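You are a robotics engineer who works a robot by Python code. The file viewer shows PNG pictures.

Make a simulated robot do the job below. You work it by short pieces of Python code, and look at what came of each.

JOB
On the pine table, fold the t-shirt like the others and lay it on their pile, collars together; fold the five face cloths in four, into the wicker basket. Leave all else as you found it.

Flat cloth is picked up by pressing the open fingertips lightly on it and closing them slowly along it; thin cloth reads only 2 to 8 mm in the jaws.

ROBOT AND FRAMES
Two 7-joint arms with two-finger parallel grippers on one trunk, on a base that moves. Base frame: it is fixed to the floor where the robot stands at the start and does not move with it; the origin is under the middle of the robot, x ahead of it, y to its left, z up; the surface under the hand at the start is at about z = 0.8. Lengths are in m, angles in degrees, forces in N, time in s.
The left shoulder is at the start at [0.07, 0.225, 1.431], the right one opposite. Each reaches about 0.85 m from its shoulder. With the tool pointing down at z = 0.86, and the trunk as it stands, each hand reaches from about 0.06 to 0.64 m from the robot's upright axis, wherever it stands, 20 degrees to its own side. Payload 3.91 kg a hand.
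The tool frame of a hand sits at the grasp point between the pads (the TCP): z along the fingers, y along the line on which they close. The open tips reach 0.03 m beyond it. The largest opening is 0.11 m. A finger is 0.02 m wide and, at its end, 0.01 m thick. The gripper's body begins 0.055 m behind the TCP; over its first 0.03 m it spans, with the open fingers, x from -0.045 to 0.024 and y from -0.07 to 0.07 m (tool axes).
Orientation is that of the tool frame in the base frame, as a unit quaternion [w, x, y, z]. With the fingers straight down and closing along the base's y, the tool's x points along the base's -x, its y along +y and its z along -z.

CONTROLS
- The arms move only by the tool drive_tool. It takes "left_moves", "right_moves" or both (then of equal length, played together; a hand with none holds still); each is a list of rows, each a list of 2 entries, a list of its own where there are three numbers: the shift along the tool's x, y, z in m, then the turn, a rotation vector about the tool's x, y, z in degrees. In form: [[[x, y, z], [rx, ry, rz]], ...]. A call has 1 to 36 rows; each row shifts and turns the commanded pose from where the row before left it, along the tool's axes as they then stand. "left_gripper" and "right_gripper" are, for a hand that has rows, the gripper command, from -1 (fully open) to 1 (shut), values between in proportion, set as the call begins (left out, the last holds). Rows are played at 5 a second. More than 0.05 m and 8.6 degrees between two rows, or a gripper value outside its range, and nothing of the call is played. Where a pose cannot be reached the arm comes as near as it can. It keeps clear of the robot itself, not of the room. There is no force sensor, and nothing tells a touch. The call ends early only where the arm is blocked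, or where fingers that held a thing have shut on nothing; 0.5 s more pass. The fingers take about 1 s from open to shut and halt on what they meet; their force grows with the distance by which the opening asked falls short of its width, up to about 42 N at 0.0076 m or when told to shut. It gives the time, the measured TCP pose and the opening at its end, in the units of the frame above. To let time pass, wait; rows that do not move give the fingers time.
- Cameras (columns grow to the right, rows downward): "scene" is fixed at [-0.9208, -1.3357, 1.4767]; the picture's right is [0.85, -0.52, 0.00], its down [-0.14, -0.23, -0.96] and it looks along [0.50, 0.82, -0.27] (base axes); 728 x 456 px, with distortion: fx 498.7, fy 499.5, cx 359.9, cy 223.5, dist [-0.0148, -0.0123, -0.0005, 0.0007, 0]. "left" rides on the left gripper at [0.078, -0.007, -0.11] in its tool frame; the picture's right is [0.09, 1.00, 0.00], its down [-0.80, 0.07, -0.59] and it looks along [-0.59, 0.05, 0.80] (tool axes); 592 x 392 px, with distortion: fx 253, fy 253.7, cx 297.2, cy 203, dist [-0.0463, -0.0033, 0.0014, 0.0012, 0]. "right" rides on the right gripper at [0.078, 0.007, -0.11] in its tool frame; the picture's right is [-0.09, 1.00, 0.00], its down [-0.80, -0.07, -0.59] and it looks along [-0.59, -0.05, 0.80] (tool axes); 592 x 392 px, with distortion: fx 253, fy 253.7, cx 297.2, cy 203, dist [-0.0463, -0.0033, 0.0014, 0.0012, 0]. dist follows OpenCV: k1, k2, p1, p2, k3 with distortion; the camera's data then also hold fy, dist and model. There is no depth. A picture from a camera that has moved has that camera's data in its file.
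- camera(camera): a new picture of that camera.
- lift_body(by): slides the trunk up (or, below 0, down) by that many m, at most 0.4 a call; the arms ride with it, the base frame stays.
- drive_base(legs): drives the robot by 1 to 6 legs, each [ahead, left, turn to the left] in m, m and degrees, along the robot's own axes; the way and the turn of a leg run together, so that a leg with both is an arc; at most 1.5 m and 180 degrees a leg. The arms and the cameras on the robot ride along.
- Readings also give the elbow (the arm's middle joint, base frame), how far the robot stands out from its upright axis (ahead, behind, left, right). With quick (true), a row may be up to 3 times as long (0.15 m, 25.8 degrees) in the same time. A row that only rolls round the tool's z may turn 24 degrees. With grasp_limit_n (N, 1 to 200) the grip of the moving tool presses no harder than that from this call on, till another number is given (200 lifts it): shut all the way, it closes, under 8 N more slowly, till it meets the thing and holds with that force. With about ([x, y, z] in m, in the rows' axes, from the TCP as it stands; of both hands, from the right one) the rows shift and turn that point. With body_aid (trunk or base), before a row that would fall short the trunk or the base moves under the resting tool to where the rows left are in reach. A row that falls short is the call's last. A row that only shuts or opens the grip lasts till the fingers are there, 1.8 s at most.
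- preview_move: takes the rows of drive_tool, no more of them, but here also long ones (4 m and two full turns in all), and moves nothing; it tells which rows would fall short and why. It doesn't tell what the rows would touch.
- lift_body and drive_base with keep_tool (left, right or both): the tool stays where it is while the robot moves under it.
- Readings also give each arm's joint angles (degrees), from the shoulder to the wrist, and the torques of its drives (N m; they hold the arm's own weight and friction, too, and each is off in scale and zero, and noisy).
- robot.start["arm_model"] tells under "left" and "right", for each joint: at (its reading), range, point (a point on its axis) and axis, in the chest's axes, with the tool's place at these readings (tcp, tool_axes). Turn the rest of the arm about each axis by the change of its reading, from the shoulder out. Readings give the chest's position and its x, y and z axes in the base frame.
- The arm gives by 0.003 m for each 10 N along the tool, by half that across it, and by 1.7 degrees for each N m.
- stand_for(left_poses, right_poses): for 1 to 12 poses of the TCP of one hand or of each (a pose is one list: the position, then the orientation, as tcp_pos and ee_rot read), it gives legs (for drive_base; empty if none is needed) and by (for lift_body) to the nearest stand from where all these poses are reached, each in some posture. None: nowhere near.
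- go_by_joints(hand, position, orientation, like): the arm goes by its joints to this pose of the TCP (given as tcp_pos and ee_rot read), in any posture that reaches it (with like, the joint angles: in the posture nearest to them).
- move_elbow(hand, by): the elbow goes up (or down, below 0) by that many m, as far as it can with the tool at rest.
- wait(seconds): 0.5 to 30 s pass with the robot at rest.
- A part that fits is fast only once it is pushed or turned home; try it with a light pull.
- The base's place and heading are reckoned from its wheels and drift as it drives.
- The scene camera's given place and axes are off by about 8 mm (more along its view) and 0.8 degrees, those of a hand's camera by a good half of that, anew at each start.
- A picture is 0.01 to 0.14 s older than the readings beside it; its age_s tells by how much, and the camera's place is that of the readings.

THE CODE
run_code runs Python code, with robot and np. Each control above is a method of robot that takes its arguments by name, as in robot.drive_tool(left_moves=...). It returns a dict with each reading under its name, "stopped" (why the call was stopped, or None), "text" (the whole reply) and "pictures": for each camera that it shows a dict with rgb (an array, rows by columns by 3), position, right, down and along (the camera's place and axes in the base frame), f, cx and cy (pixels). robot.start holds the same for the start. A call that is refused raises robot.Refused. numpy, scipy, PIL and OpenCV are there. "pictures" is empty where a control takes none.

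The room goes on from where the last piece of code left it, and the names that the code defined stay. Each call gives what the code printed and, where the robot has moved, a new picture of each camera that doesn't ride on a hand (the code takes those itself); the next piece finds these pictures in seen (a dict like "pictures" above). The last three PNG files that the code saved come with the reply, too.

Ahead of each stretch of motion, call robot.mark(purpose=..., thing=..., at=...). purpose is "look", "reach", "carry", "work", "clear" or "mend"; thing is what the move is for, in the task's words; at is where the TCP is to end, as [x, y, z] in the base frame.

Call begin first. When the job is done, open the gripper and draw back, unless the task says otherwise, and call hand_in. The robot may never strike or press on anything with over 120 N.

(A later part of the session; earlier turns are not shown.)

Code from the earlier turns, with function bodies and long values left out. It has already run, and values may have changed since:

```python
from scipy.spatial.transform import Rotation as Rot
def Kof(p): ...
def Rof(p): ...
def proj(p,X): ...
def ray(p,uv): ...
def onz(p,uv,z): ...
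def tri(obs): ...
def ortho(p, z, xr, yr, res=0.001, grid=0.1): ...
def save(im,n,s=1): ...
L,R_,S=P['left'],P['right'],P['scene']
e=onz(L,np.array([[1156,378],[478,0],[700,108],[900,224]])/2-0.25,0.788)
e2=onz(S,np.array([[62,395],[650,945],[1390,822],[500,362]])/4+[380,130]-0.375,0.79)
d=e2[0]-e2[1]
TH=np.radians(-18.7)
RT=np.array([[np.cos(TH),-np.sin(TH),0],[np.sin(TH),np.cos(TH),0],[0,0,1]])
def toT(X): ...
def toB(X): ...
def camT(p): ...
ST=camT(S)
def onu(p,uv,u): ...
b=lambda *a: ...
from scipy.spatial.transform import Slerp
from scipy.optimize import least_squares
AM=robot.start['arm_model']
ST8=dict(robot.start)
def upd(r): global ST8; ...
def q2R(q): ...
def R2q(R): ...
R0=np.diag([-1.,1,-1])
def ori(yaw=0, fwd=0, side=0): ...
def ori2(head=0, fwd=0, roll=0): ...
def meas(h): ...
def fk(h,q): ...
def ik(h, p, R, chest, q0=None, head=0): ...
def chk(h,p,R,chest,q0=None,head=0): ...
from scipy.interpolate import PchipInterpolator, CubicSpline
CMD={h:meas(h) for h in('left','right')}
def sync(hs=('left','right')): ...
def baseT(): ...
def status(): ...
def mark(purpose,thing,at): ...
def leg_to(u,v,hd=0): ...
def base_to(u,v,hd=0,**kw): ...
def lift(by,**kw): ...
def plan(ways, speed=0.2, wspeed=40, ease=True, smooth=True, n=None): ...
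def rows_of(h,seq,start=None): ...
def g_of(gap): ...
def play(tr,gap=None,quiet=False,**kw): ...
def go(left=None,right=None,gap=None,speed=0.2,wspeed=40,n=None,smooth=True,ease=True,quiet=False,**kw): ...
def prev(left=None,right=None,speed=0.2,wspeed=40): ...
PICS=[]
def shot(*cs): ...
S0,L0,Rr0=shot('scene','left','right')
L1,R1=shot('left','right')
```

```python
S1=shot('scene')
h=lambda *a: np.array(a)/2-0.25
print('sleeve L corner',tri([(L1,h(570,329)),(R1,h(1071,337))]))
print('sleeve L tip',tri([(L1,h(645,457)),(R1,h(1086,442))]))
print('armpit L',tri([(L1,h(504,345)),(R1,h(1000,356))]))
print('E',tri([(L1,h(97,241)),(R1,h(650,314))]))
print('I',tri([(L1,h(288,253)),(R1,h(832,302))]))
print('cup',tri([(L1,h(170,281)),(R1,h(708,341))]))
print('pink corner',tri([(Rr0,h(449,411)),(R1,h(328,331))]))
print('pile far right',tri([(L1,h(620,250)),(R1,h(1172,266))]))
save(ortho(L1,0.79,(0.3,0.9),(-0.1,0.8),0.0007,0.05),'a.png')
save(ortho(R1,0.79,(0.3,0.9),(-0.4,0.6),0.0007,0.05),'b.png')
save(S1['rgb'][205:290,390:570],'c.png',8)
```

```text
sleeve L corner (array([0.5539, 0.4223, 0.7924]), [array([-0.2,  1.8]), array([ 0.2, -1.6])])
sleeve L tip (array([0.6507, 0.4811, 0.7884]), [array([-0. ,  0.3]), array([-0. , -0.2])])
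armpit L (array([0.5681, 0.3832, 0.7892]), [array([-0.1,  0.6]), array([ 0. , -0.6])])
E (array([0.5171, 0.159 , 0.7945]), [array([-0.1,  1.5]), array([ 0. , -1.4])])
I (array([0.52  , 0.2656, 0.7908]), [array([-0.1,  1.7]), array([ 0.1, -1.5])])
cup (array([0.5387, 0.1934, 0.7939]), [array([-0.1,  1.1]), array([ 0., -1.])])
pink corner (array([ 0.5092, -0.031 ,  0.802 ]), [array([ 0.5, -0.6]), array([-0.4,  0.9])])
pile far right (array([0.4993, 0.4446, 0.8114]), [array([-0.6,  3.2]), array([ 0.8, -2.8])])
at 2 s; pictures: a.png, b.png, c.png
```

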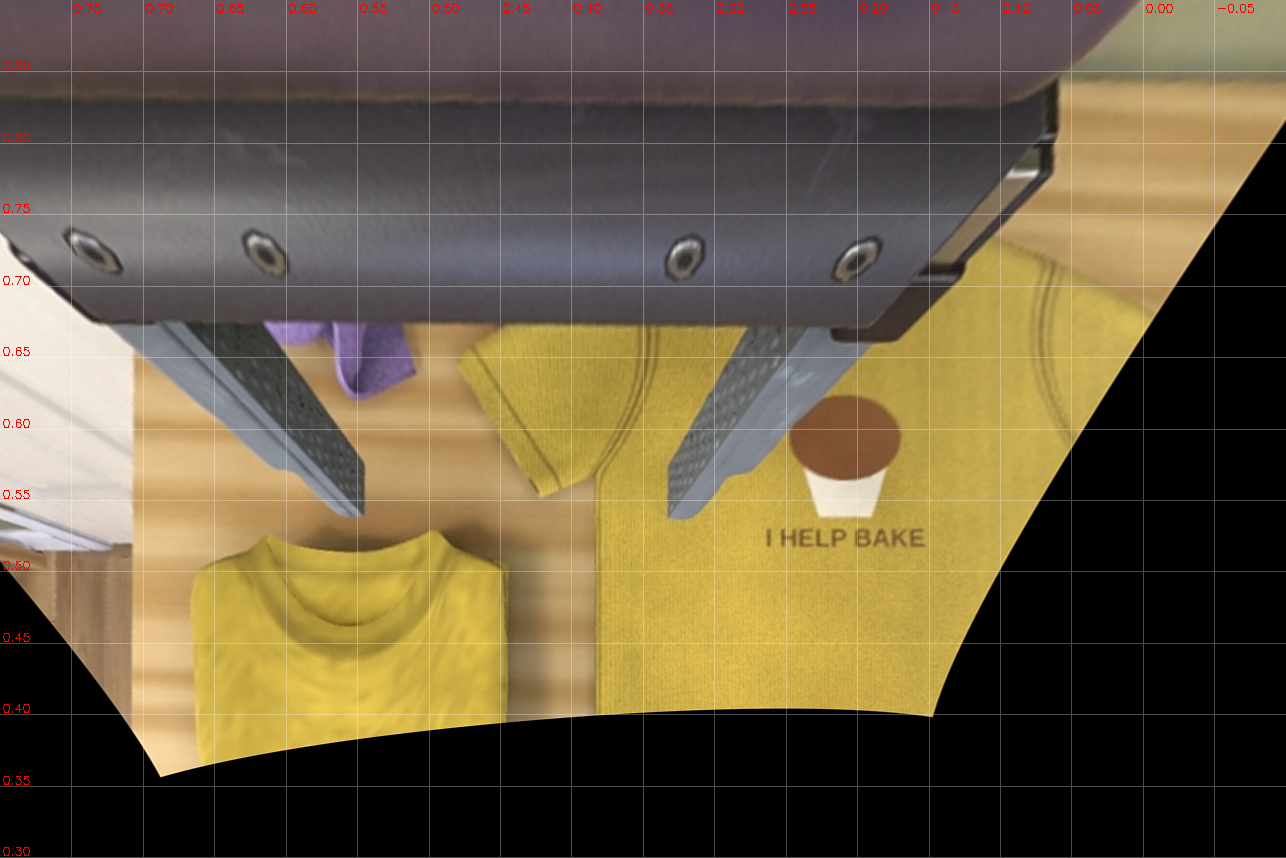

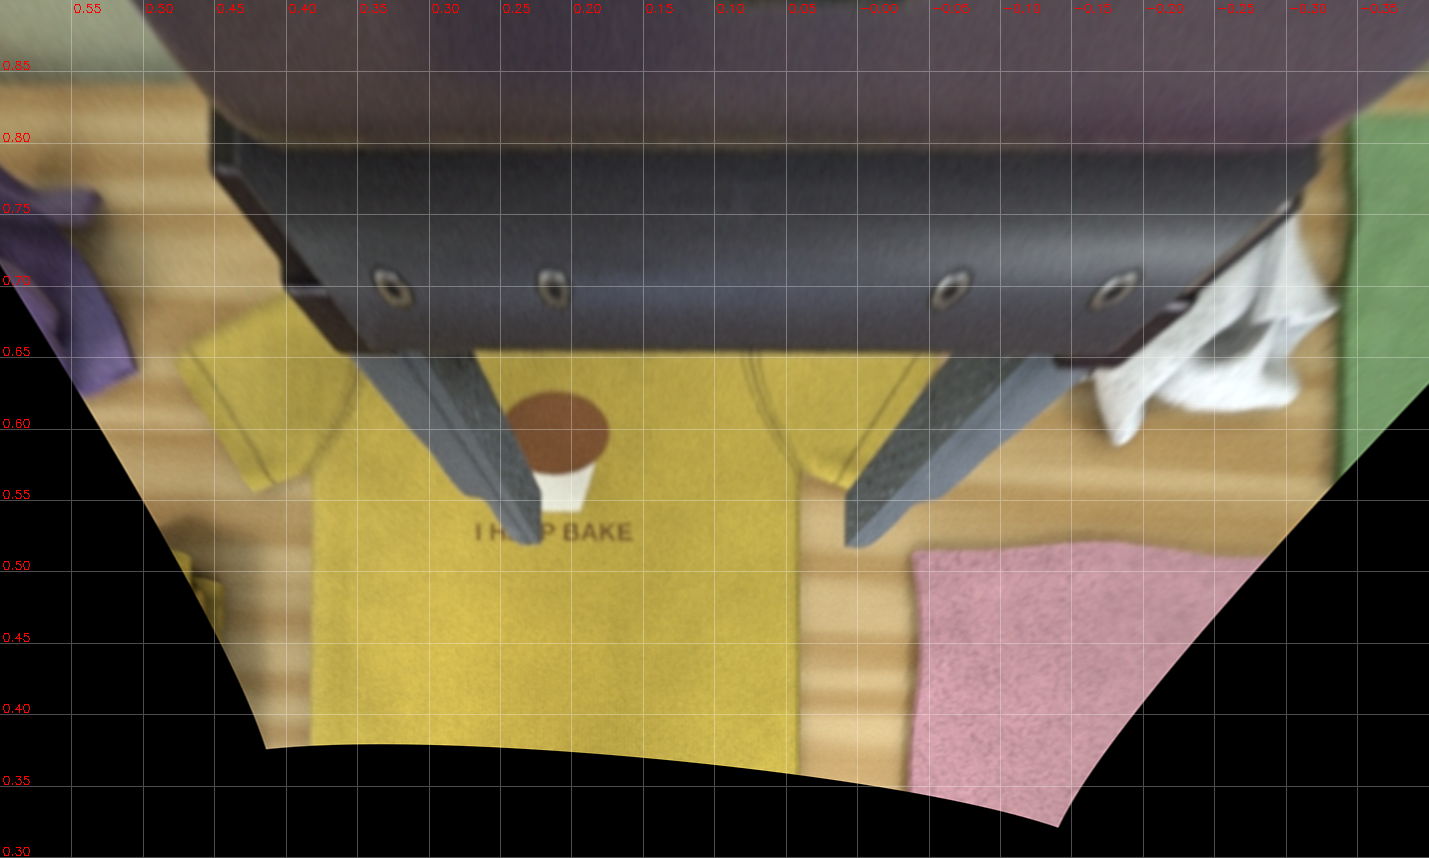

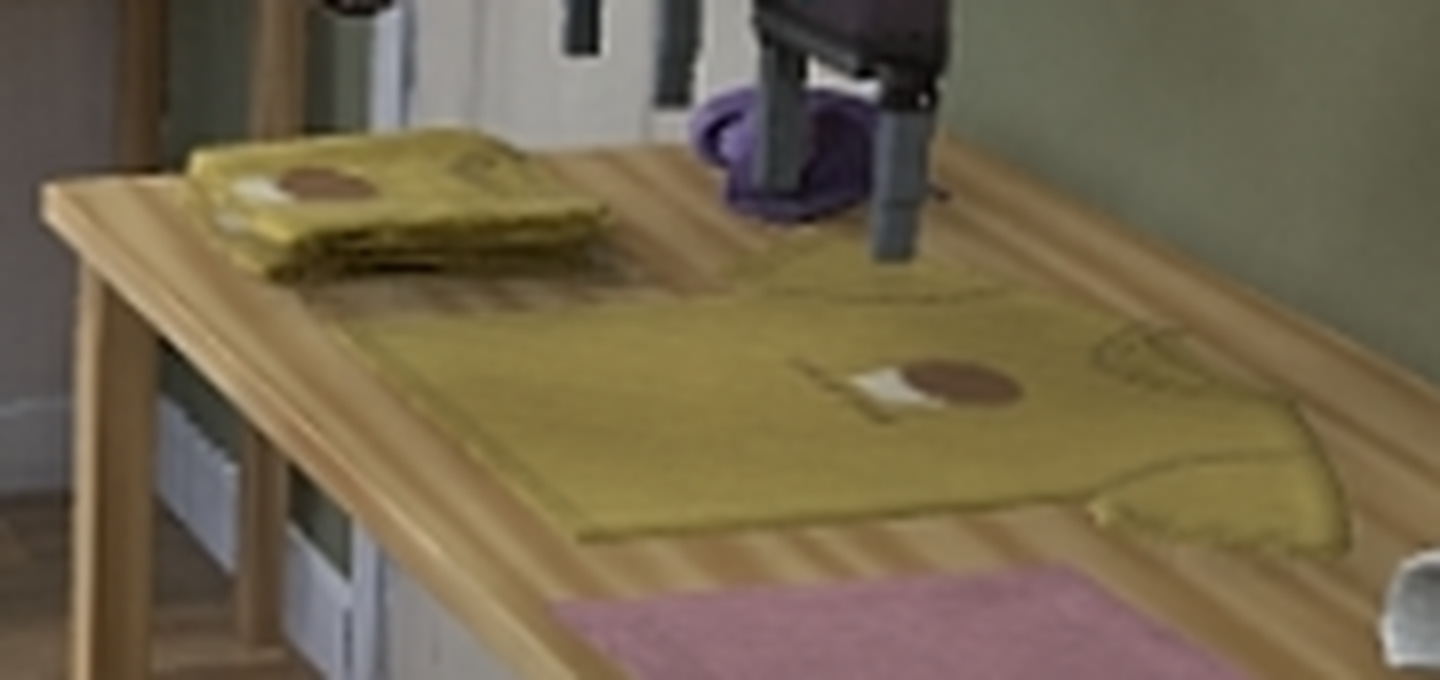

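```python
b4=lambda *a: np.array(a)/4+[380,130]-0.375
c8=lambda *a: np.array(a)/8+[390,205]-0.4375
ZT=0.79
pts=[(onz(L0,h(1156,378),ZT-0.002)[0],c8(43,186)),
 (onz(Rr0,h(658,90),ZT)[0],c8(577,540)),
 (onz(R1,h(328,331),ZT)[0],b4(572,583)),
 (onz(R1,h(418,387),ZT)[0],c8(1086,517)),
 (np.array([0.595,0.21,ZT]),c8(962,382)),
 (onz(L1,h(570,329),ZT)[0],c8(718,272)),
 (onz(Rr0,h(52,332),ZT)[0],b4(733,695)),
 (onz(Rr0,h(32,380),ZT)[0],b4(812,708)),
 (onz(Rr0,h(126,593),ZT)[0],b4(1088,680))]
def adj(p,x):
    q=dict(p); R=Rot.from_rotvec(x[:3]).as_matrix()
    for k in('right','down','along'): q[k]=R@p[k]
    q['position']=p['position']+x[3:6]; return q
X=np.array([a for a,_ in pts]);U=np.array([a for _,a in pts]); print(X); print(proj(S0,X)-U)
f=lambda x: np.r_[(proj(adj(S0,x),X)-U).ravel()/0.8,x[:3]/0.01,x[3:]/0.008]
xs=least_squares(f,np.zeros(6)).x; print(np.degrees(xs[:3]),xs[3:]); SC=adj(S0,xs); print(proj(SC,X)-U)
print(onz(SC,b4([62,395],[650,945],[1390,822],[500,362]),ZT))
save(S1['rgb'][270:456,400:728],'a.png',4)
save(S1['rgb'][130:270,420:728],'b.png',4.5)
```

```text
[[ 0.236   0.712   0.788 ]
 [ 0.3084  0.0467  0.79  ]
 [ 0.5138 -0.0378  0.79  ]
 [ 0.5595  0.0061  0.79  ]
 [ 0.595   0.21    0.79  ]
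 [ 0.5528  0.4225  0.79  ]
 [ 0.5183 -0.2955  0.79  ]
 [ 0.5638 -0.327   0.79  ]
 [ 0.8271 -0.3392  0.79  ]]
[[-2.2691 -0.6924]
 [ 0.1292  2.1227]
 [ 1.057   2.5208]
 [ 3.194   3.3801]
 [ 0.0669  1.9803]
 [-1.422   1.2416]
 [ 4.819   4.2276]
 [ 3.9802  3.7892]
 [ 8.2004  4.1764]]
[0.092  0.2745 0.2705] [-0.0031 -0.0428  0.0076]
[[-1.1444 -1.471 ]
 [-0.6285 -0.1927]
 [-0.9938 -0.0937]
 [ 1.1813  0.9236]
 [-1.19    0.1226]
 [-1.857  -0.1319]
 [ 1.0996  0.4311]
 [-0.2232 -0.1621]
 [ 2.7897  0.3052]]
[[ 0.2302  0.6688  0.79  ]
 [ 0.2435 -0.6109  0.79  ]
 [ 0.8462 -0.5926  0.79  ]
 [ 0.8284  0.6823  0.79  ]]
at 2 s; pictures: a.png, b.png
```

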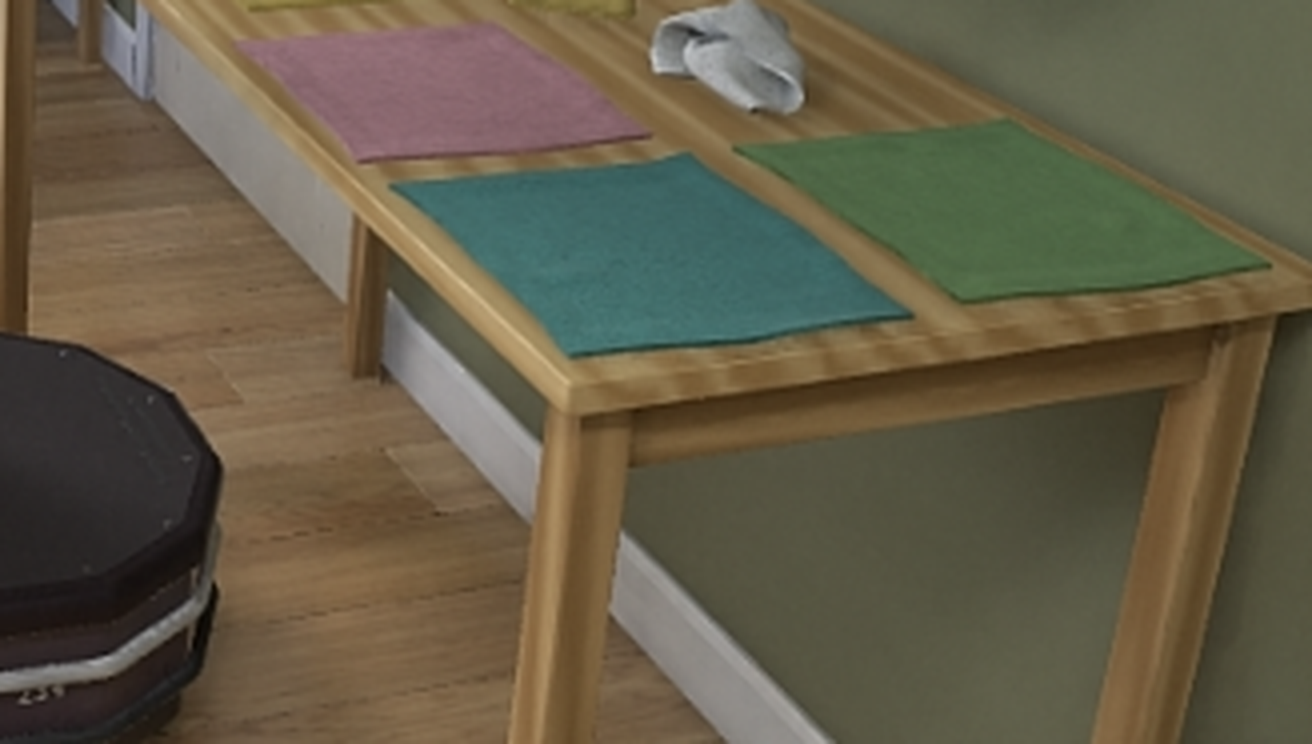

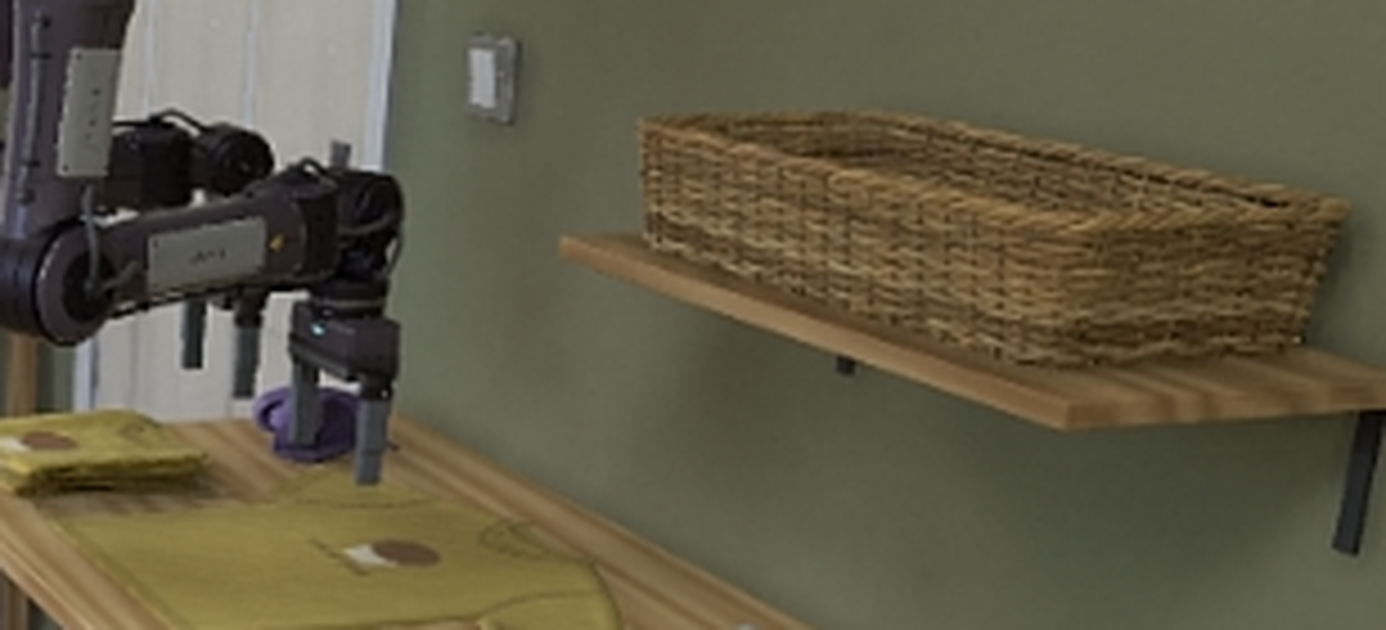

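```python
b45=lambda *a: np.array(a)/4.5+[420,130]-0.39
a4=lambda *a: np.array(a)/4+[400,270]-0.375
OBS={
'A':[(Rr0,h(658,90)),(S0,c8(577,540))],
'B':[(L0,h(694,270)),(Rr0,h(1185,268))],
'C':[(L0,h(1156,378)),(S0,c8(43,186))],
'D':[(Rr0,h(449,411)),(R1,h(328,331)),(S0,b4(572,583))],
'E':[(Rr0,h(500,468)),(R1,h(418,387)),(S0,c8(1086,517)),(L0,h(22,396))],
'G':[(L1,h(570,329)),(R1,h(1071,337)),(S0,c8(718,272))],
'H':[(L1,h(645,457)),(R1,h(1086,442))],
'I':[(Rr0,h(52,332)),(S0,b4(733,695))],
'J':[(Rr0,h(32,380)),(S0,b4(812,708))],
'K':[(Rr0,h(126,593)),(S0,b4(1088,680))],
'ap':[(L0,h(80,427)),(R1,h(470,396))],
'apl':[(L1,h(504,345)),(R1,h(1000,356))],
'tE':[(L1,h(97,241)),(R1,h(650,314))],
'tI':[(L1,h(288,253)),(R1,h(832,302))],
'cup':[(L1,h(170,281)),(R1,h(708,341))],
'cake':[(L1,h(231,361)),(S0,c8(962,382))]}
def tip(tcp,sy): return tcp[0]+tcp[1]@np.array([0,sy*0.06,0.03])
KN=[(tip(Rr0['tcp'],1),0,b4(367,432)),(tip(Rr0['tcp'],-1),0,b4(464,465)),(tip(R1['tcp'],-1),1,b45(368,483)),(tip(R1['tcp'],1),1,b45(306,443)),(tip(L1['tcp'],-1),1,b45(243,397)),(tip(L1['tcp'],1),1,b45(192,367))]
def hadj(p,x):
    Rt=p['tcp'][1]; return adj(p,np.r_[Rt@x[:3],Rt@x[3:]])
def badj(p,b,c):
    q=adj(p,np.r_[0,0,b[2],0,0,0]); R=Rot.from_rotvec([0,0,b[2]]).as_matrix(); q['position']=R@(p['position']-c)+c+[b[0],b[1],0]; return q
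names=list(OBS)
def camx(p,x):
    if p['cam']=='scene': return adj(p,x[0:6])
    q=hadj(p,x[6:12] if p['cam']=='left' else x[12:18])
    return badj(q,x[18:21],np.array([0.095,0.224,0])) if p['t']>1 else q
def res(x):
    r=[]
    for i,nm in enumerate(names):
        X=np.r_[x[22+2*i:24+2*i],x[21]+(0 if nm=='C' else 0.002)]
        for p,uv in OBS[nm]: r+=list((proj(camx(p,x),X)-uv)/0.7)
    for X,k,uv in KN:
        if k: X=Rot.from_rotvec([0,0,x[20]]).apply(X-[0.095,0.224,0])+[0.095+x[18],0.224+x[19],0]
        r+=list((proj(camx(S0,x),X)-uv)/0.7)
    return np.r_[r,x[0:3]/0.009,x[3:6]/0.007,x[6:9]/0.005,x[9:12]/0.003,x[12:15]/0.005,x[15:18]/0.003,x[18:20]/0.004,x[20]/0.005]
x0=np.r_[np.zeros(21),0.79,np.concatenate([onz(*OBS[n][0],0.79)[0][:2] for n in names])]
s=least_squares(res,x0,loss='soft_l1'); x=s.x; print(s.cost,np.round(s.fun,1)); 
sd=np.sqrt(np.diag(np.linalg.inv(s.jac.T@s.jac)))
print('scene',np.degrees(x[:3]),x[3:6],'L',np.degrees(x[6:9]),x[9:12],'R',np.degrees(x[12:15]),x[15:18],'base',x[18:21],'z',x[21],sd[21])
for i,nm in enumerate(names): print(nm,x[22+2*i:24+2*i])
XC=x.copy(); SC=camx(S0,x)
print('table',onz(SC,b4([62,395],[650,945],[1390,822],[500,362]),x[21]))
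print('floor/wall',onz(SC,a4([385,368],[530,520],[612,612],[735,742],[158,100],[345,303]),0))
for uw in (0.84,0.86,0.88): print(uw,onu(SC,b45([1347,552],[1368,410],[845,373]),uw))
for hh in (1.11,1.12,1.13,1.14): print(hh,onz(SC,b45([561,237],[1066,406],[1386,374]),hh))
```

```text
21.88814163120694 [ 0.   0.  -0.1  0.3 -1.  -0.1  3.4  0.6  0.1 -0.1  0.5 -0.5 -0.2 -0.   0.2 -0.1 -0.1 -0.4  0.8  0.7 -2.5 -0.9  2.9  1.5  0.5  0.3  1.1  0.5 -2.7
 -1.7 -0.2  0.3  0.3 -0.1 -0.4 -0.1  0.3 -0.3  0.7  0.3 -0.4  0.5 -1.  -0.5  0.1 -0.1  0.1  0.  -1.2 -0.6  2.7  0.3 -0.  -0.3  0.1  0.4  0.3  0.
 -0.3 -0.1 -0.8  0.4  0.8 -0.1  0.4 -0.3 -0.4  0.1 -0.1  0.2 -0.8  0.3  0.6 -0.4 -0.  -0.1 -0.2 -0.4 -1.1  0.1 -0.  -0.1  0.1 -0.   0.4  0.3  0.1
 -0.1  0.1  0.1  0.2 -0.2 -0.3 -0.3 -0.7  0.  -0.6  0.4 -0.1  0.8  2.  -1.4  0.5 -0.1 -0.5]
scene [0.2131 0.178  0.0563] [-0.0004  0.0008  0.0009] L [ 0.0684 -0.0664 -0.0737] [-0.001  -0.002   0.0001] R [-0.1582  0.1118 -0.0254] [ 0.0023  0.006  -0.0042] base [ 0.0021 -0.0005 -0.0026] z 0.8000703511931195 0.0018998981229833662
A [0.3032 0.0513]
B [0.3023 0.3794]
C [0.2371 0.6909]
D [ 0.5084 -0.0268]
E [0.5516 0.0135]
G [0.5508 0.4196]
H [0.6421 0.4746]
I [ 0.5058 -0.2792]
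J [ 0.5509 -0.3105]
K [ 0.8028 -0.3204]
ap [0.5634 0.0493]
apl [0.5635 0.3814]
tE [0.5161 0.1637]
tI [0.5178 0.2684]
cup [0.537  0.1975]
cake [0.5877 0.2152]
table [[ 0.2318  0.6758  0.8001]
 [ 0.2375 -0.5877  0.8001]
 [ 0.8305 -0.5704  0.8001]
 [ 0.8225  0.6902  0.8001]]
floor/wall [[ 0.8186  0.6579  0.    ]
 [ 0.8264  0.3007  0.    ]
 [ 0.8239  0.1243  0.    ]
 [ 0.8281 -0.0903  0.    ]
 [ 0.8486  1.5856  0.    ]
 [ 0.8459  0.8344  0.    ]]
0.84 [[ 0.84   -0.4877  1.0167]
 [ 0.84   -0.483   1.1082]
 [ 0.84   -0.0204  1.0166]]
0.86 [[ 0.86   -0.471   1.0095]
 [ 0.86   -0.4662  1.1025]
 [ 0.86    0.0036  1.0094]]
0.88 [[ 0.88   -0.4543  1.0024]
 [ 0.88   -0.4494  1.0967]
 [ 0.88    0.0276  1.0022]]
1.11 [[ 0.6628  0.1294  1.11  ]
 [ 0.6576 -0.4358  1.11  ]
 [ 0.9262 -0.4184  1.11  ]]
1.12 [[ 0.6327  0.0834  1.12  ]
 [ 0.6276 -0.4663  1.12  ]
 [ 0.8889 -0.4494  1.12  ]]
1.13 [[ 0.6026  0.0375  1.13  ]
 [ 0.5976 -0.4969  1.13  ]
 [ 0.8517 -0.4805  1.13  ]]
1.14 [[ 0.5725 -0.0085  1.14  ]
 [ 0.5677 -0.5275  1.14  ]
 [ 0.8144 -0.5115  1.14  ]]
at 2 s; pictures: none, as the robot has not moved
```

```python
ZT=0.80
def cal(p):
    if p['cam']=='scene': return adj(p,XC[0:6])
    return hadj(p,XC[6:12] if p['cam']=='left' else XC[12:18])
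def pic(*cs):
    o=shot(*cs); return [cal(p) for p in o] if isinstance(o,list) else cal(o)
l=cal(L1)
print('shoulder edge',onz(l,h([104,484],[165,503],[0,444],[50,467]),0.802))
print(onz(SC,c8([1012,290],[1298,402],[1182,325],[1305,452],[1345,553],[1095,356],[1240,385]),0.802))
for cz in (1.33,1.29):
    ch=[0.096,0.224,cz]; print(cz); q=None
    for p,R in [([0.68,0.085,0.83],ori(-90,0)),([0.62,0.10,0.95],ori(-90,20)),([0.62,0.11,1.1],ori(-90,40)),([0.72,0.11,1.26],ori(-90,55)),([0.52,0.10,1.05],ori(-90,40)),([0.31,0.085,0.84],ori(-90,20)),([0.31,0.085,0.84],ori(-90,0))]:
        q=chk('right',p,R,ch,q)
```

```text
shoulder edge [[0.7042 0.0761 0.802 ]
 [0.72   0.1183 0.802 ]
 [0.6714 0.0071 0.802 ]
 [0.6908 0.0383 0.802 ]]
[[ 0.6969  0.3534  0.802 ]
 [ 0.7423  0.1482  0.802 ]
 [ 0.7543  0.2753  0.802 ]
 [ 0.7025  0.081   0.802 ]
 [ 0.6415 -0.0443  0.802 ]
 [ 0.6806  0.2389  0.802 ]
 [ 0.7286  0.179   0.802 ]]
1.33
right [0.68  0.085 0.83 ] err 0.000 0.0 [ 31.  -9.  -7.  50.  25. -82.  76.] elbow [0.33 0.05 1.09] wrist [0.68 0.08 1.02]
right [0.62 0.1  0.95] err 0.000 0.0 [ 11.   4. -26.  99.  34. -89.  82.] elbow [ 0.24 -0.01  1.04] wrist [0.56 0.1  1.13]
right [0.62 0.11 1.1 ] err 0.000 0.0 [ 19.  19. -38. 120.  36. -93.  96.] elbow [ 0.27 -0.09  1.06] wrist [0.5  0.11 1.25]
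right [0.72 0.11 1.26] err 0.000 0.0 [ 41.   9. -30. 108.  31. -91.  91.] elbow [ 0.37 -0.04  1.12] wrist [0.56 0.11 1.37]
right [0.52 0.1  1.05] err 0.000 0.0 [ 12.  41. -54. 135.  41. -87. 113.] elbow [ 0.23 -0.18  1.1 ] wrist [0.4 0.1 1.2]
right [0.31  0.085 0.84 ] err 0.000 0.0 [-14.  49. -70. 126.  43. -64. 126.] elbow [ 0.12 -0.22  1.13] wrist [0.24 0.08 1.02]
right [0.31  0.085 0.84 ] err 0.000 0.0 [-35.  21. -32. 124.  32. -83.  96.] elbow [ 0.01 -0.1   1.09] wrist [0.31 0.08 1.03]
1.29
right [0.68  0.085 0.83 ] err 0.000 0.0 [ 30.  -7. -11.  58.  28. -89.  75.] elbow [0.33 0.04 1.04] wrist [0.68 0.08 1.02]
right [0.62 0.1  0.95] err 0.000 0.0 [ 14.   7. -28. 103.  35. -96.  84.] elbow [ 0.25 -0.03  1.01] wrist [0.56 0.1  1.13]
right [0.62 0.11 1.1 ] err 0.000 0.0 [  25.   19.  -37.  122.   34. -100.   98.] elbow [ 0.3  -0.09  1.04] wrist [0.5  0.11 1.25]
right [0.72 0.11 1.26] err 0.000 0.0 [ 46.   8. -29. 107.  29. -96.  91.] elbow [ 0.39 -0.03  1.1 ] wrist [0.56 0.11 1.37]
right [0.52 0.1  1.05] err 0.000 0.0 [ 15.  39. -50. 139.  36. -94. 115.] elbow [ 0.24 -0.18  1.06] wrist [0.4 0.1 1.2]
right [0.31  0.085 0.84 ] err 0.000 0.0 [ -6.  51. -80. 132.  59. -69. 116.] elbow [ 0.15 -0.22  1.09] wrist [0.24 0.08 1.02]
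right [0.31  0.085 0.84 ] err 0.000 0.0 [-20.  32. -52. 129.  65. -93.  83.] elbow [ 0.08 -0.15  1.04] wrist [0.31 0.08 1.03]
at 2 s; pictures: none, as the robot has not moved
```

```python
mark('reach','t-shirt',[0.682,0.085,0.85])
lift(-0.11,keep_tool='both')
lw=[([0.60,0.37,0.885],ori(60,0)),([0.682,0.345,0.85],ori(90,0))]
rw=[([0.59,0.10,0.875],ori(-60,0)),([0.682,0.085,0.85],ori(-90,0))]
prev(lw,rw)
```

```text
t 3.2 stopped None base [ 0.095  0.224 -0.4  ] chest z 1.4264
  left [0.4905 0.4305 0.9472] d [0. 0. 0.] ang 0.0 gap 0.11 q [-11.8, 0.7, -2.9, 106.5, 1.1, -94.6, 2.0] tq [6.51, -0.16, 0.58, 8.38, -0.04, 0.1, -0.02] elb [0.13 0.45 1.13]
  right [0.4633 0.1316 0.9529] d [0. 0. 0.] ang 0.0 gap 0.11 q [-9.9, 4.5, -24.5, 106.5, -0.5, -95.8, 25.3] tq [4.21, -3.11, 0.04, 9.44, 0.04, 0.13, 0.04] elb [ 0.13 -0.02  1.13]
13 rows; every row is in reach
at 3 s; pictures: scene
```

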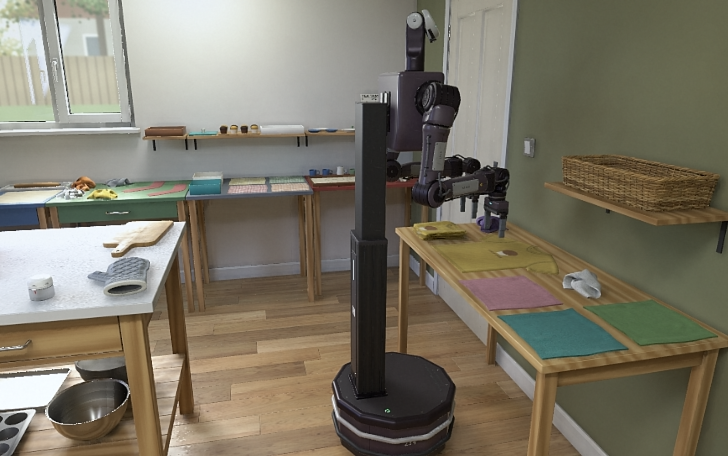

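```python
print(ST8['text'])
```

```text
t: 3.2
left_tcp_pos: [0.6026, 0.2505, 0.9472]
left_ee_rot: [-0.001, 0.164, 0.986, 0.0]
left_finger_gap: 0.11
left_joint angles: [-11.8, 0.7, -2.9, 106.5, 1.1, -94.6, 2.0]
left_joint torques: [6.51, -0.16, 0.58, 8.38, -0.04, 0.1, -0.02]
left_elbow: [0.265, 0.385, 1.129]
left hand out of reach, approached as far as the arm can: row 1
right_tcp_pos: [0.481, -0.0239, 0.9529]
right_ee_rot: [-0.003, 0.164, 0.986, 0.0]
right_finger_gap: 0.11
right_joint angles: [-9.9, 4.5, -24.5, 106.5, -0.5, -95.8, 25.3]
right_joint torques: [4.21, -3.11, 0.04, 9.44, 0.04, 0.13, 0.04]
right_elbow: [0.121, -0.061, 1.128]
trunk travel left (down, up): [-0.921, 0.019]
robot x, y, heading: [0.1619, 0.1818, -19.1]
stands out: [0.44, 0.26, 0.28, 0.3]
chest position: [0.1678, 0.1776, 1.4264]
chest axes: [[0.9458, -0.3249, -0.0022], [0.3249, 0.9458, -0.0002], [0.0022, -0.0005, 1.0]]
at 3 s; pictures: none, as the robot has not moved
```

```python
mark('reach','t-shirt',[0.682,0.085,0.85])
lw=[([0.61,0.345,0.955],ori(90,0))]
rw=[([0.60,0.105,0.955],ori(-90,0))]
prev(lw,rw)
go(lw,rw,gap=0.04)
lift(-0.095)
l,r,s=pic('left','right','scene')
save(l['rgb'],'a.png',2); save(r['rgb'],'b.png',2); save(s['rgb'][130:300,400:728],'c.png',4)
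```

```text
13 rows; every row is in reach
t 6.8 stopped None base [ 0.095  0.224 -0.4  ] chest z 1.4265
  left [0.609  0.3443 0.9556] d [-1.  -0.7  0.6] ang 0.3 gap 0.0403 q [15.8, -2.8, -21.5, 77.8, 42.0, -94.5, 69.5] tq [13.06, -2.01, 1.08, 8.71, 0.05, -0.05, -0.03] elb [0.27 0.42 1.14]
  right [0.5997 0.1044 0.9552] d [-0.3 -0.6  0.2] ang 0.2 gap 0.04 q [13.9, -2.4, -22.1, 80.3, 35.4, -94.9, 76.4] tq [9.13, -4.33, 0.53, 9.92, 0.02, 0.02, 0.02] elb [0.26 0.02 1.14]
t 8.5 stopped None base [ 0.095  0.224 -0.4  ] chest z 1.3314
  left [0.609  0.3445 0.8618] d [0. 0. 0.] ang 0.0 gap 0.0403 q [15.8, -2.7, -21.5, 78.0, 41.5, -94.7, 70.0] tq [13.16, -2.74, 1.25, 8.27, -0.08, 0.13, -0.02] elb [0.27 0.42 1.05]
  right [0.5992 0.1044 0.8614] d [0. 0. 0.] ang 0.0 gap 0.04 q [13.7, -2.3, -21.9, 80.7, 33.9, -95.0, 77.7] tq [9.07, -5.52, 0.95, 9.44, -0.08, 0.14, 0.0] elb [0.26 0.02 1.04]
at 9 s; pictures: scene, a.png, b.png, c.png
```

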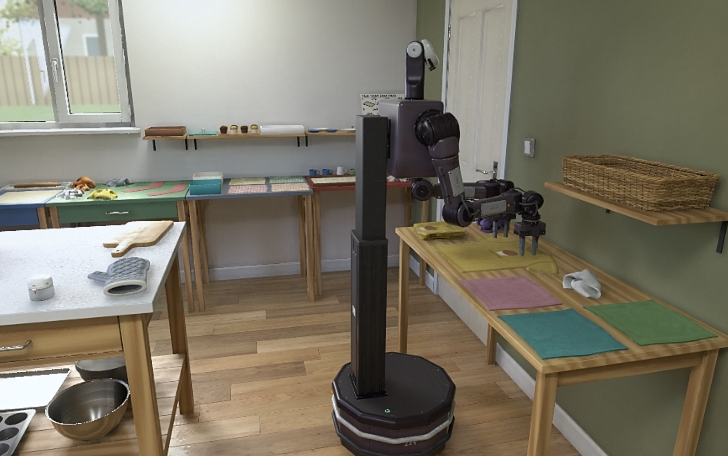

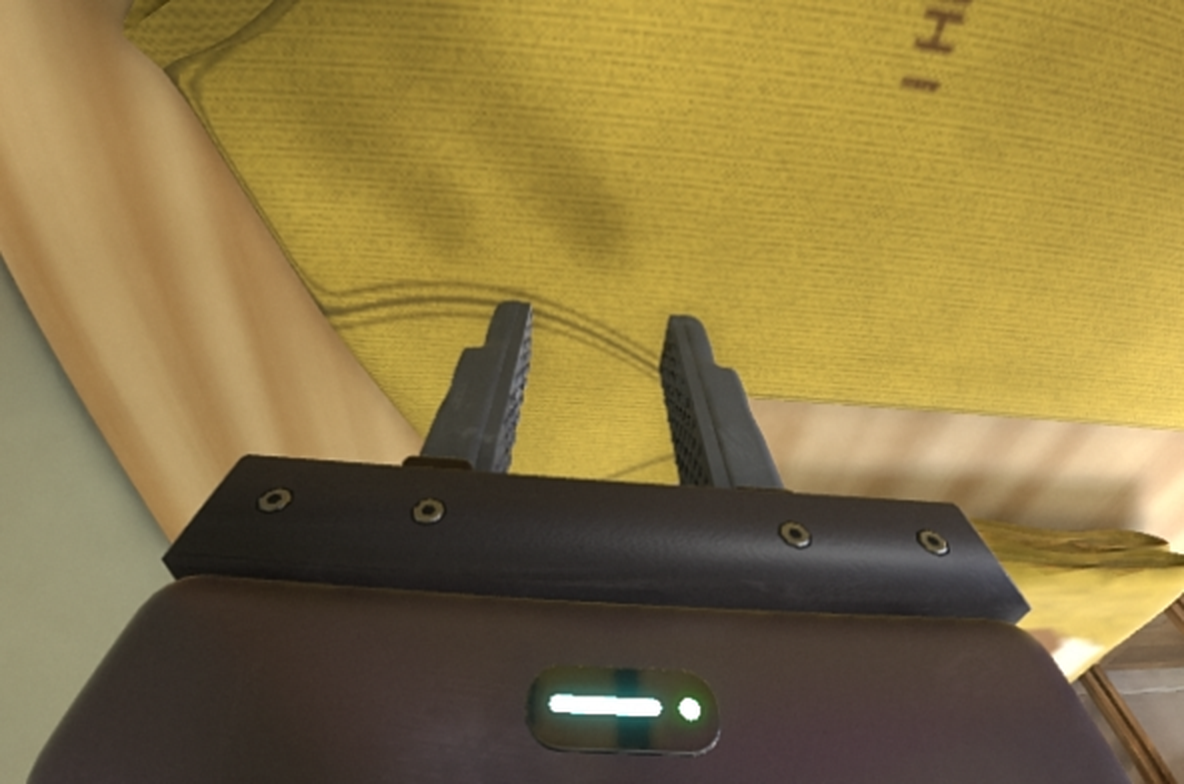

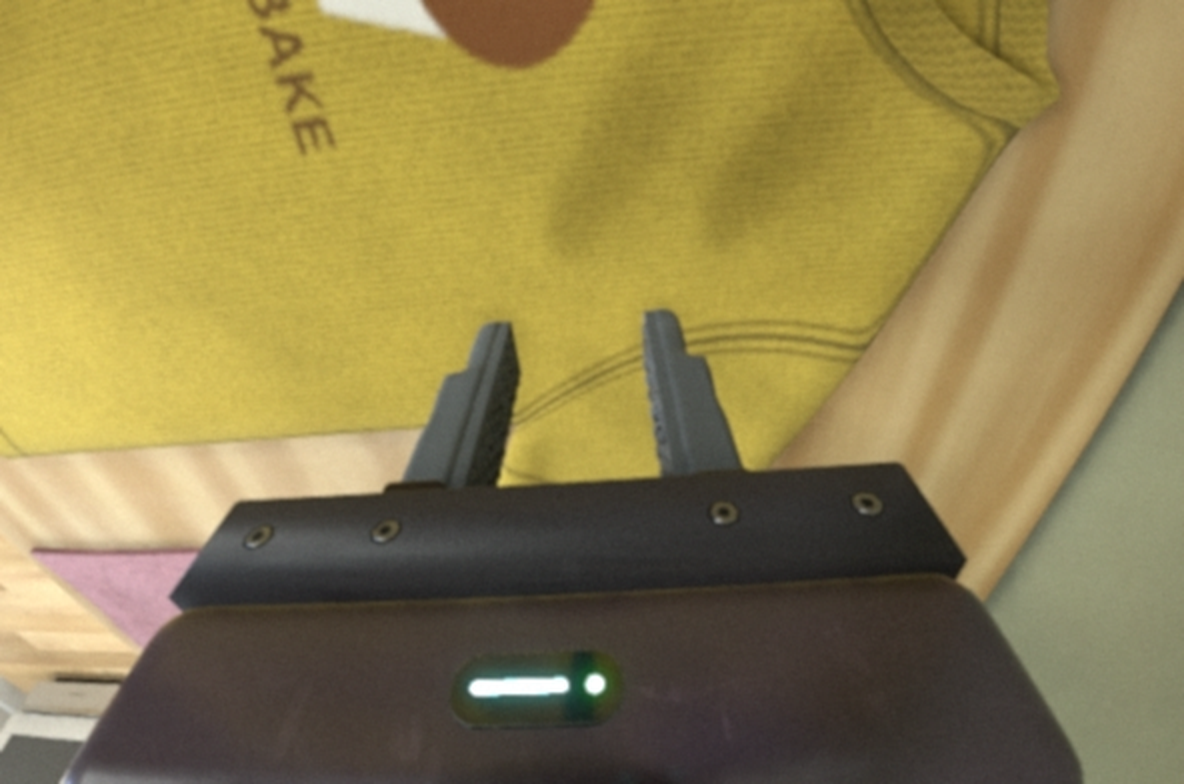

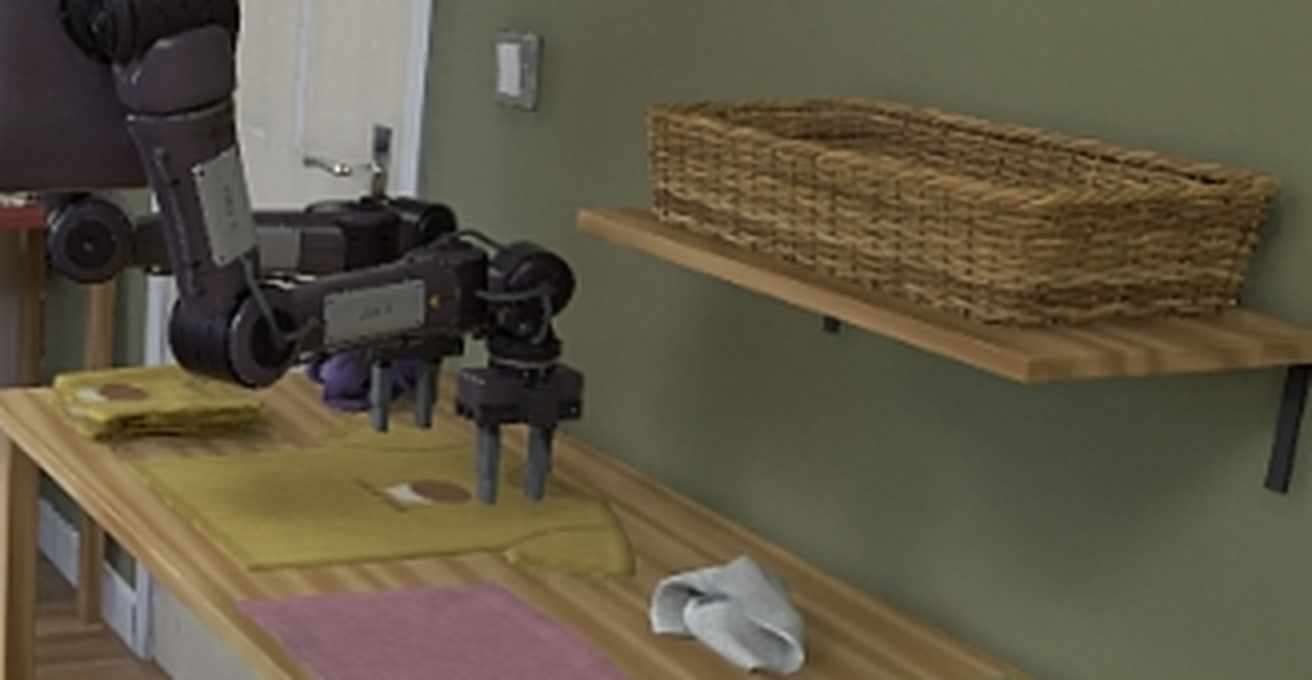

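```python
l1,r1=cal(L1),cal(R1)
print(tri([(l1,h(288,263)),(l,h(921,85))]))
print(tri([(r1,h(650,314)),(r,h(303,155))]))
print(tri([(l1,h(97,241)),(r,h(303,155))]))
print(tri([(l1,h(104,484)),(r,h(868,346))]))
print('left seam,neck',onz(l,h([328,314],[165,70]),0.802))
print('right seam,neck',onz(r,h([868,346],[1020,130]),0.802))
print('wall',onz(l,h([0,248],[165,540]),0.80),onz(r,h([985,597],[1183,290]),0.80))
def both(ps,z,xr,yr,res=0.0007,grid=0.05): return np.hstack([ortho(p,z,xr,yr_,res,grid) for p,yr_ in zip(ps,yr)])
save(both([l,r],0.802,(0.45,0.85),[(0.2,0.55),(-0.1,0.25)],0.0005),'a.png')
```

```text
(array([0.5212, 0.2692, 0.8014]), [array([0.3, 0.2]), array([ 0.5, -0.5])])
(array([0.5154, 0.1649, 0.8003]), [array([-0.6,  0.2]), array([-0.6, -1.1])])
(array([0.5151, 0.1639, 0.8004]), [array([0.6, 0.3]), array([-0.4,  0.7])])
(array([0.7115, 0.0726, 0.7982]), [array([1.9, 1.5]), array([-4. ,  2.2])])
left seam,neck [[0.7094 0.3596 0.802 ]
 [0.743  0.2821 0.802 ]]
right seam,neck [[0.7122 0.0768 0.802 ]
 [0.745  0.1536 0.802 ]]
wall [[0.834  0.3407 0.8   ]
 [0.8366 0.507  0.8   ]] [[ 0.8335 -0.1151  0.8   ]
 [ 0.8395  0.0925  0.8   ]]
at 9 s; pictures: a.png
```

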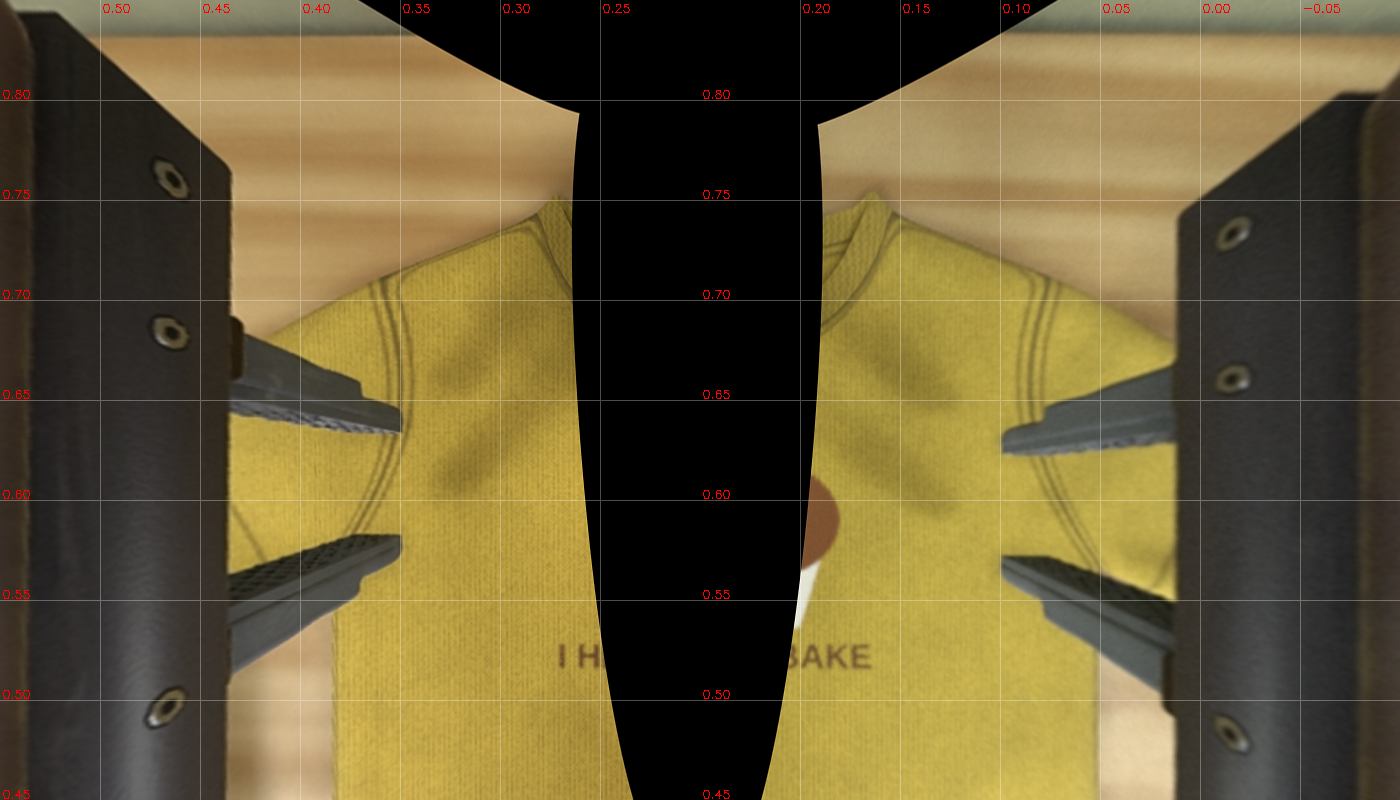

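```python
mark('reach','t-shirt',[0.686,0.080,0.829])
go([([0.675,0.355,0.848],ori(90,0)),([0.686,0.356,0.835],None)],[([0.675,0.083,0.848],ori(-90,0)),([0.686,0.080,0.835],None)],speed=0.12)
go([([0.686,0.356,0.829],None)],[([0.686,0.080,0.829],None)],n=2)
l,r=pic('left','right')
save(np.vstack([l['rgb'][100:260,180:420],r['rgb'][100:260,180:420]]),'a.png',4)
```

```text
t 10.1 stopped None base [ 0.095  0.224 -0.4  ] chest z 1.3314
  left [0.6853 0.3556 0.8345] d [-0.7 -0.4 -0.5] ang 0.1 gap 0.0403 q [30.7, -9.7, -8.0, 51.9, 32.9, -82.3, 69.4] tq [17.37, -2.11, -0.01, 8.03, -0.04, 0.11, 0.04] elb [0.34 0.39 1.09]
  right [0.6857 0.0805 0.8346] d [-0.3  0.5 -0.4] ang 0.2 gap 0.04 q [30.2, -8.4, -8.5, 52.9, 26.2, -83.2, 75.1] tq [12.97, -3.69, -0.39, 9.4, -0.06, 0.14, 0.06] elb [0.33 0.04 1.08]
t 10.8 stopped None base [ 0.095  0.224 -0.4  ] chest z 1.3318
  left [0.6859 0.3557 0.8322] d [-0.1 -0.3  3.2] ang 0.2 gap 0.0405 q [31.5, -10.0, -7.1, 50.1, 32.3, -81.3, 69.7] tq [13.65, -2.56, 0.21, 5.48, -0.21, 0.57, 0.07] elb [0.34 0.39 1.09]
  right [0.6862 0.0801 0.832 ] d [0.2 0.1 3. ] ang 0.2 gap 0.04 q [30.9, -8.6, -7.8, 51.2, 25.8, -82.2, 75.3] tq [11.1, -4.17, 0.01, 7.25, -0.12, 0.47, 0.09] elb [0.34 0.04 1.09]
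at 11 s; pictures: scene, a.png
```

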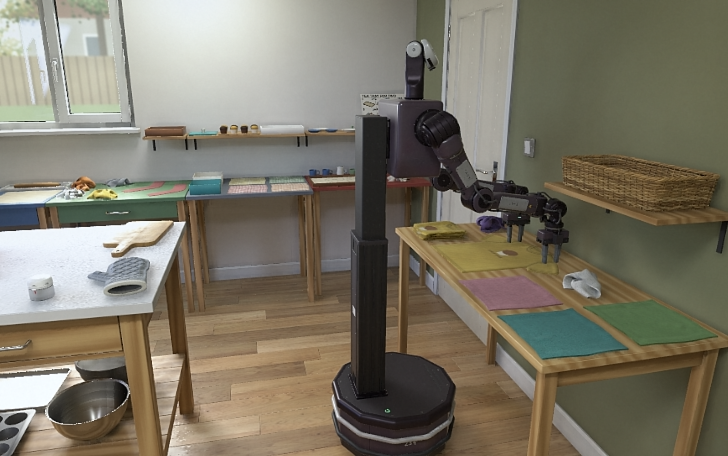

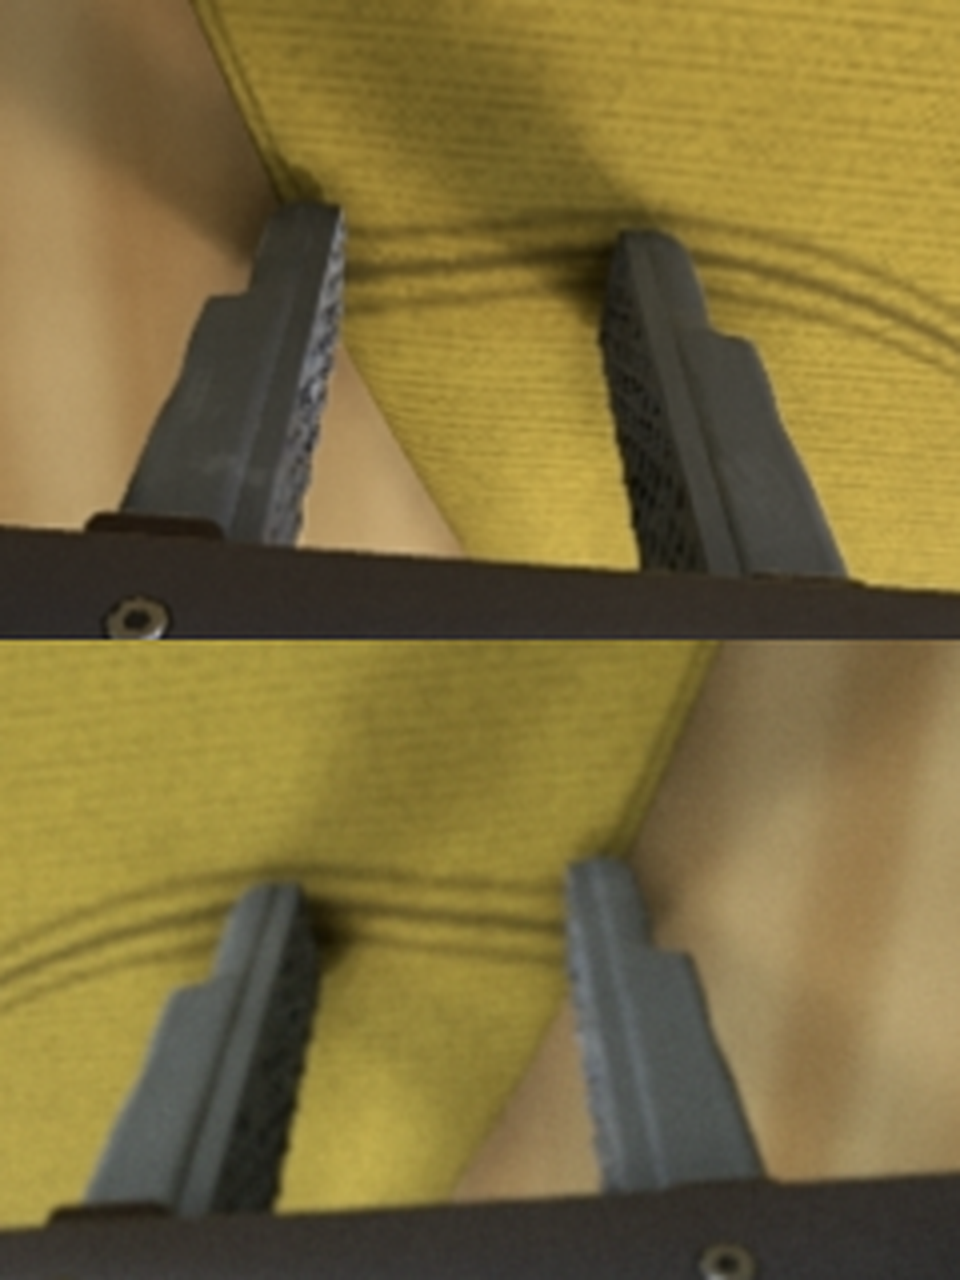

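```python
def hold(hs,gap,n=1,dz=0,**kw):
    tr={h_:[(CMD[h_][0]+[0,0,dz],CMD[h_][1])]*n for h_ in hs}
    return play(tr,gap,True,**kw)
def gaps(): return ST8['left_finger_gap'],ST8['right_finger_gap']
B=('left','right')
mark('work','t-shirt',[0.686,0.080,0.83])
hold(B,0.028,dz=0.0007); print(gaps(),ST8['t'])
hold(B,0.016); print(gaps(),ST8['t'])
l,r=pic('left','right'); im1=np.vstack([l['rgb'][100:260,180:420],r['rgb'][100:260,180:420]])
hold(B,0.0); status()
l,r=pic('left','right')
save(np.hstack([im1,np.vstack([l['rgb'][100:260,180:420],r['rgb'][100:260,180:420]])]),'a.png',3)
```

```text
(0.0275, 0.0275) 12.0
(0.0154, 0.015) 13.2
t 18.4 stopped None base [ 0.095  0.224 -0.4  ] chest z 1.3315
  left [0.6864 0.3556 0.8324] d [ 0.4 -0.4  2.7] ang 0.3 gap 0.0057 q [31.4, -10.0, -7.0, 50.4, 32.3, -81.4, 69.5] tq [13.87, -1.64, 0.01, 5.97, 0.03, 0.21, 0.01] elb [0.34 0.39 1.09]
  right [0.6869 0.08   0.8321] d [ 0.9 -0.   2.4] ang 0.5 gap 0.0035 q [30.6, -8.7, -7.4, 51.8, 25.8, -82.0, 75.0] tq [10.34, -2.81, 0.03, 7.06, 0.05, 0.26, 0.03] elb [0.34 0.04 1.09]
at 18 s; pictures: scene, a.png
```

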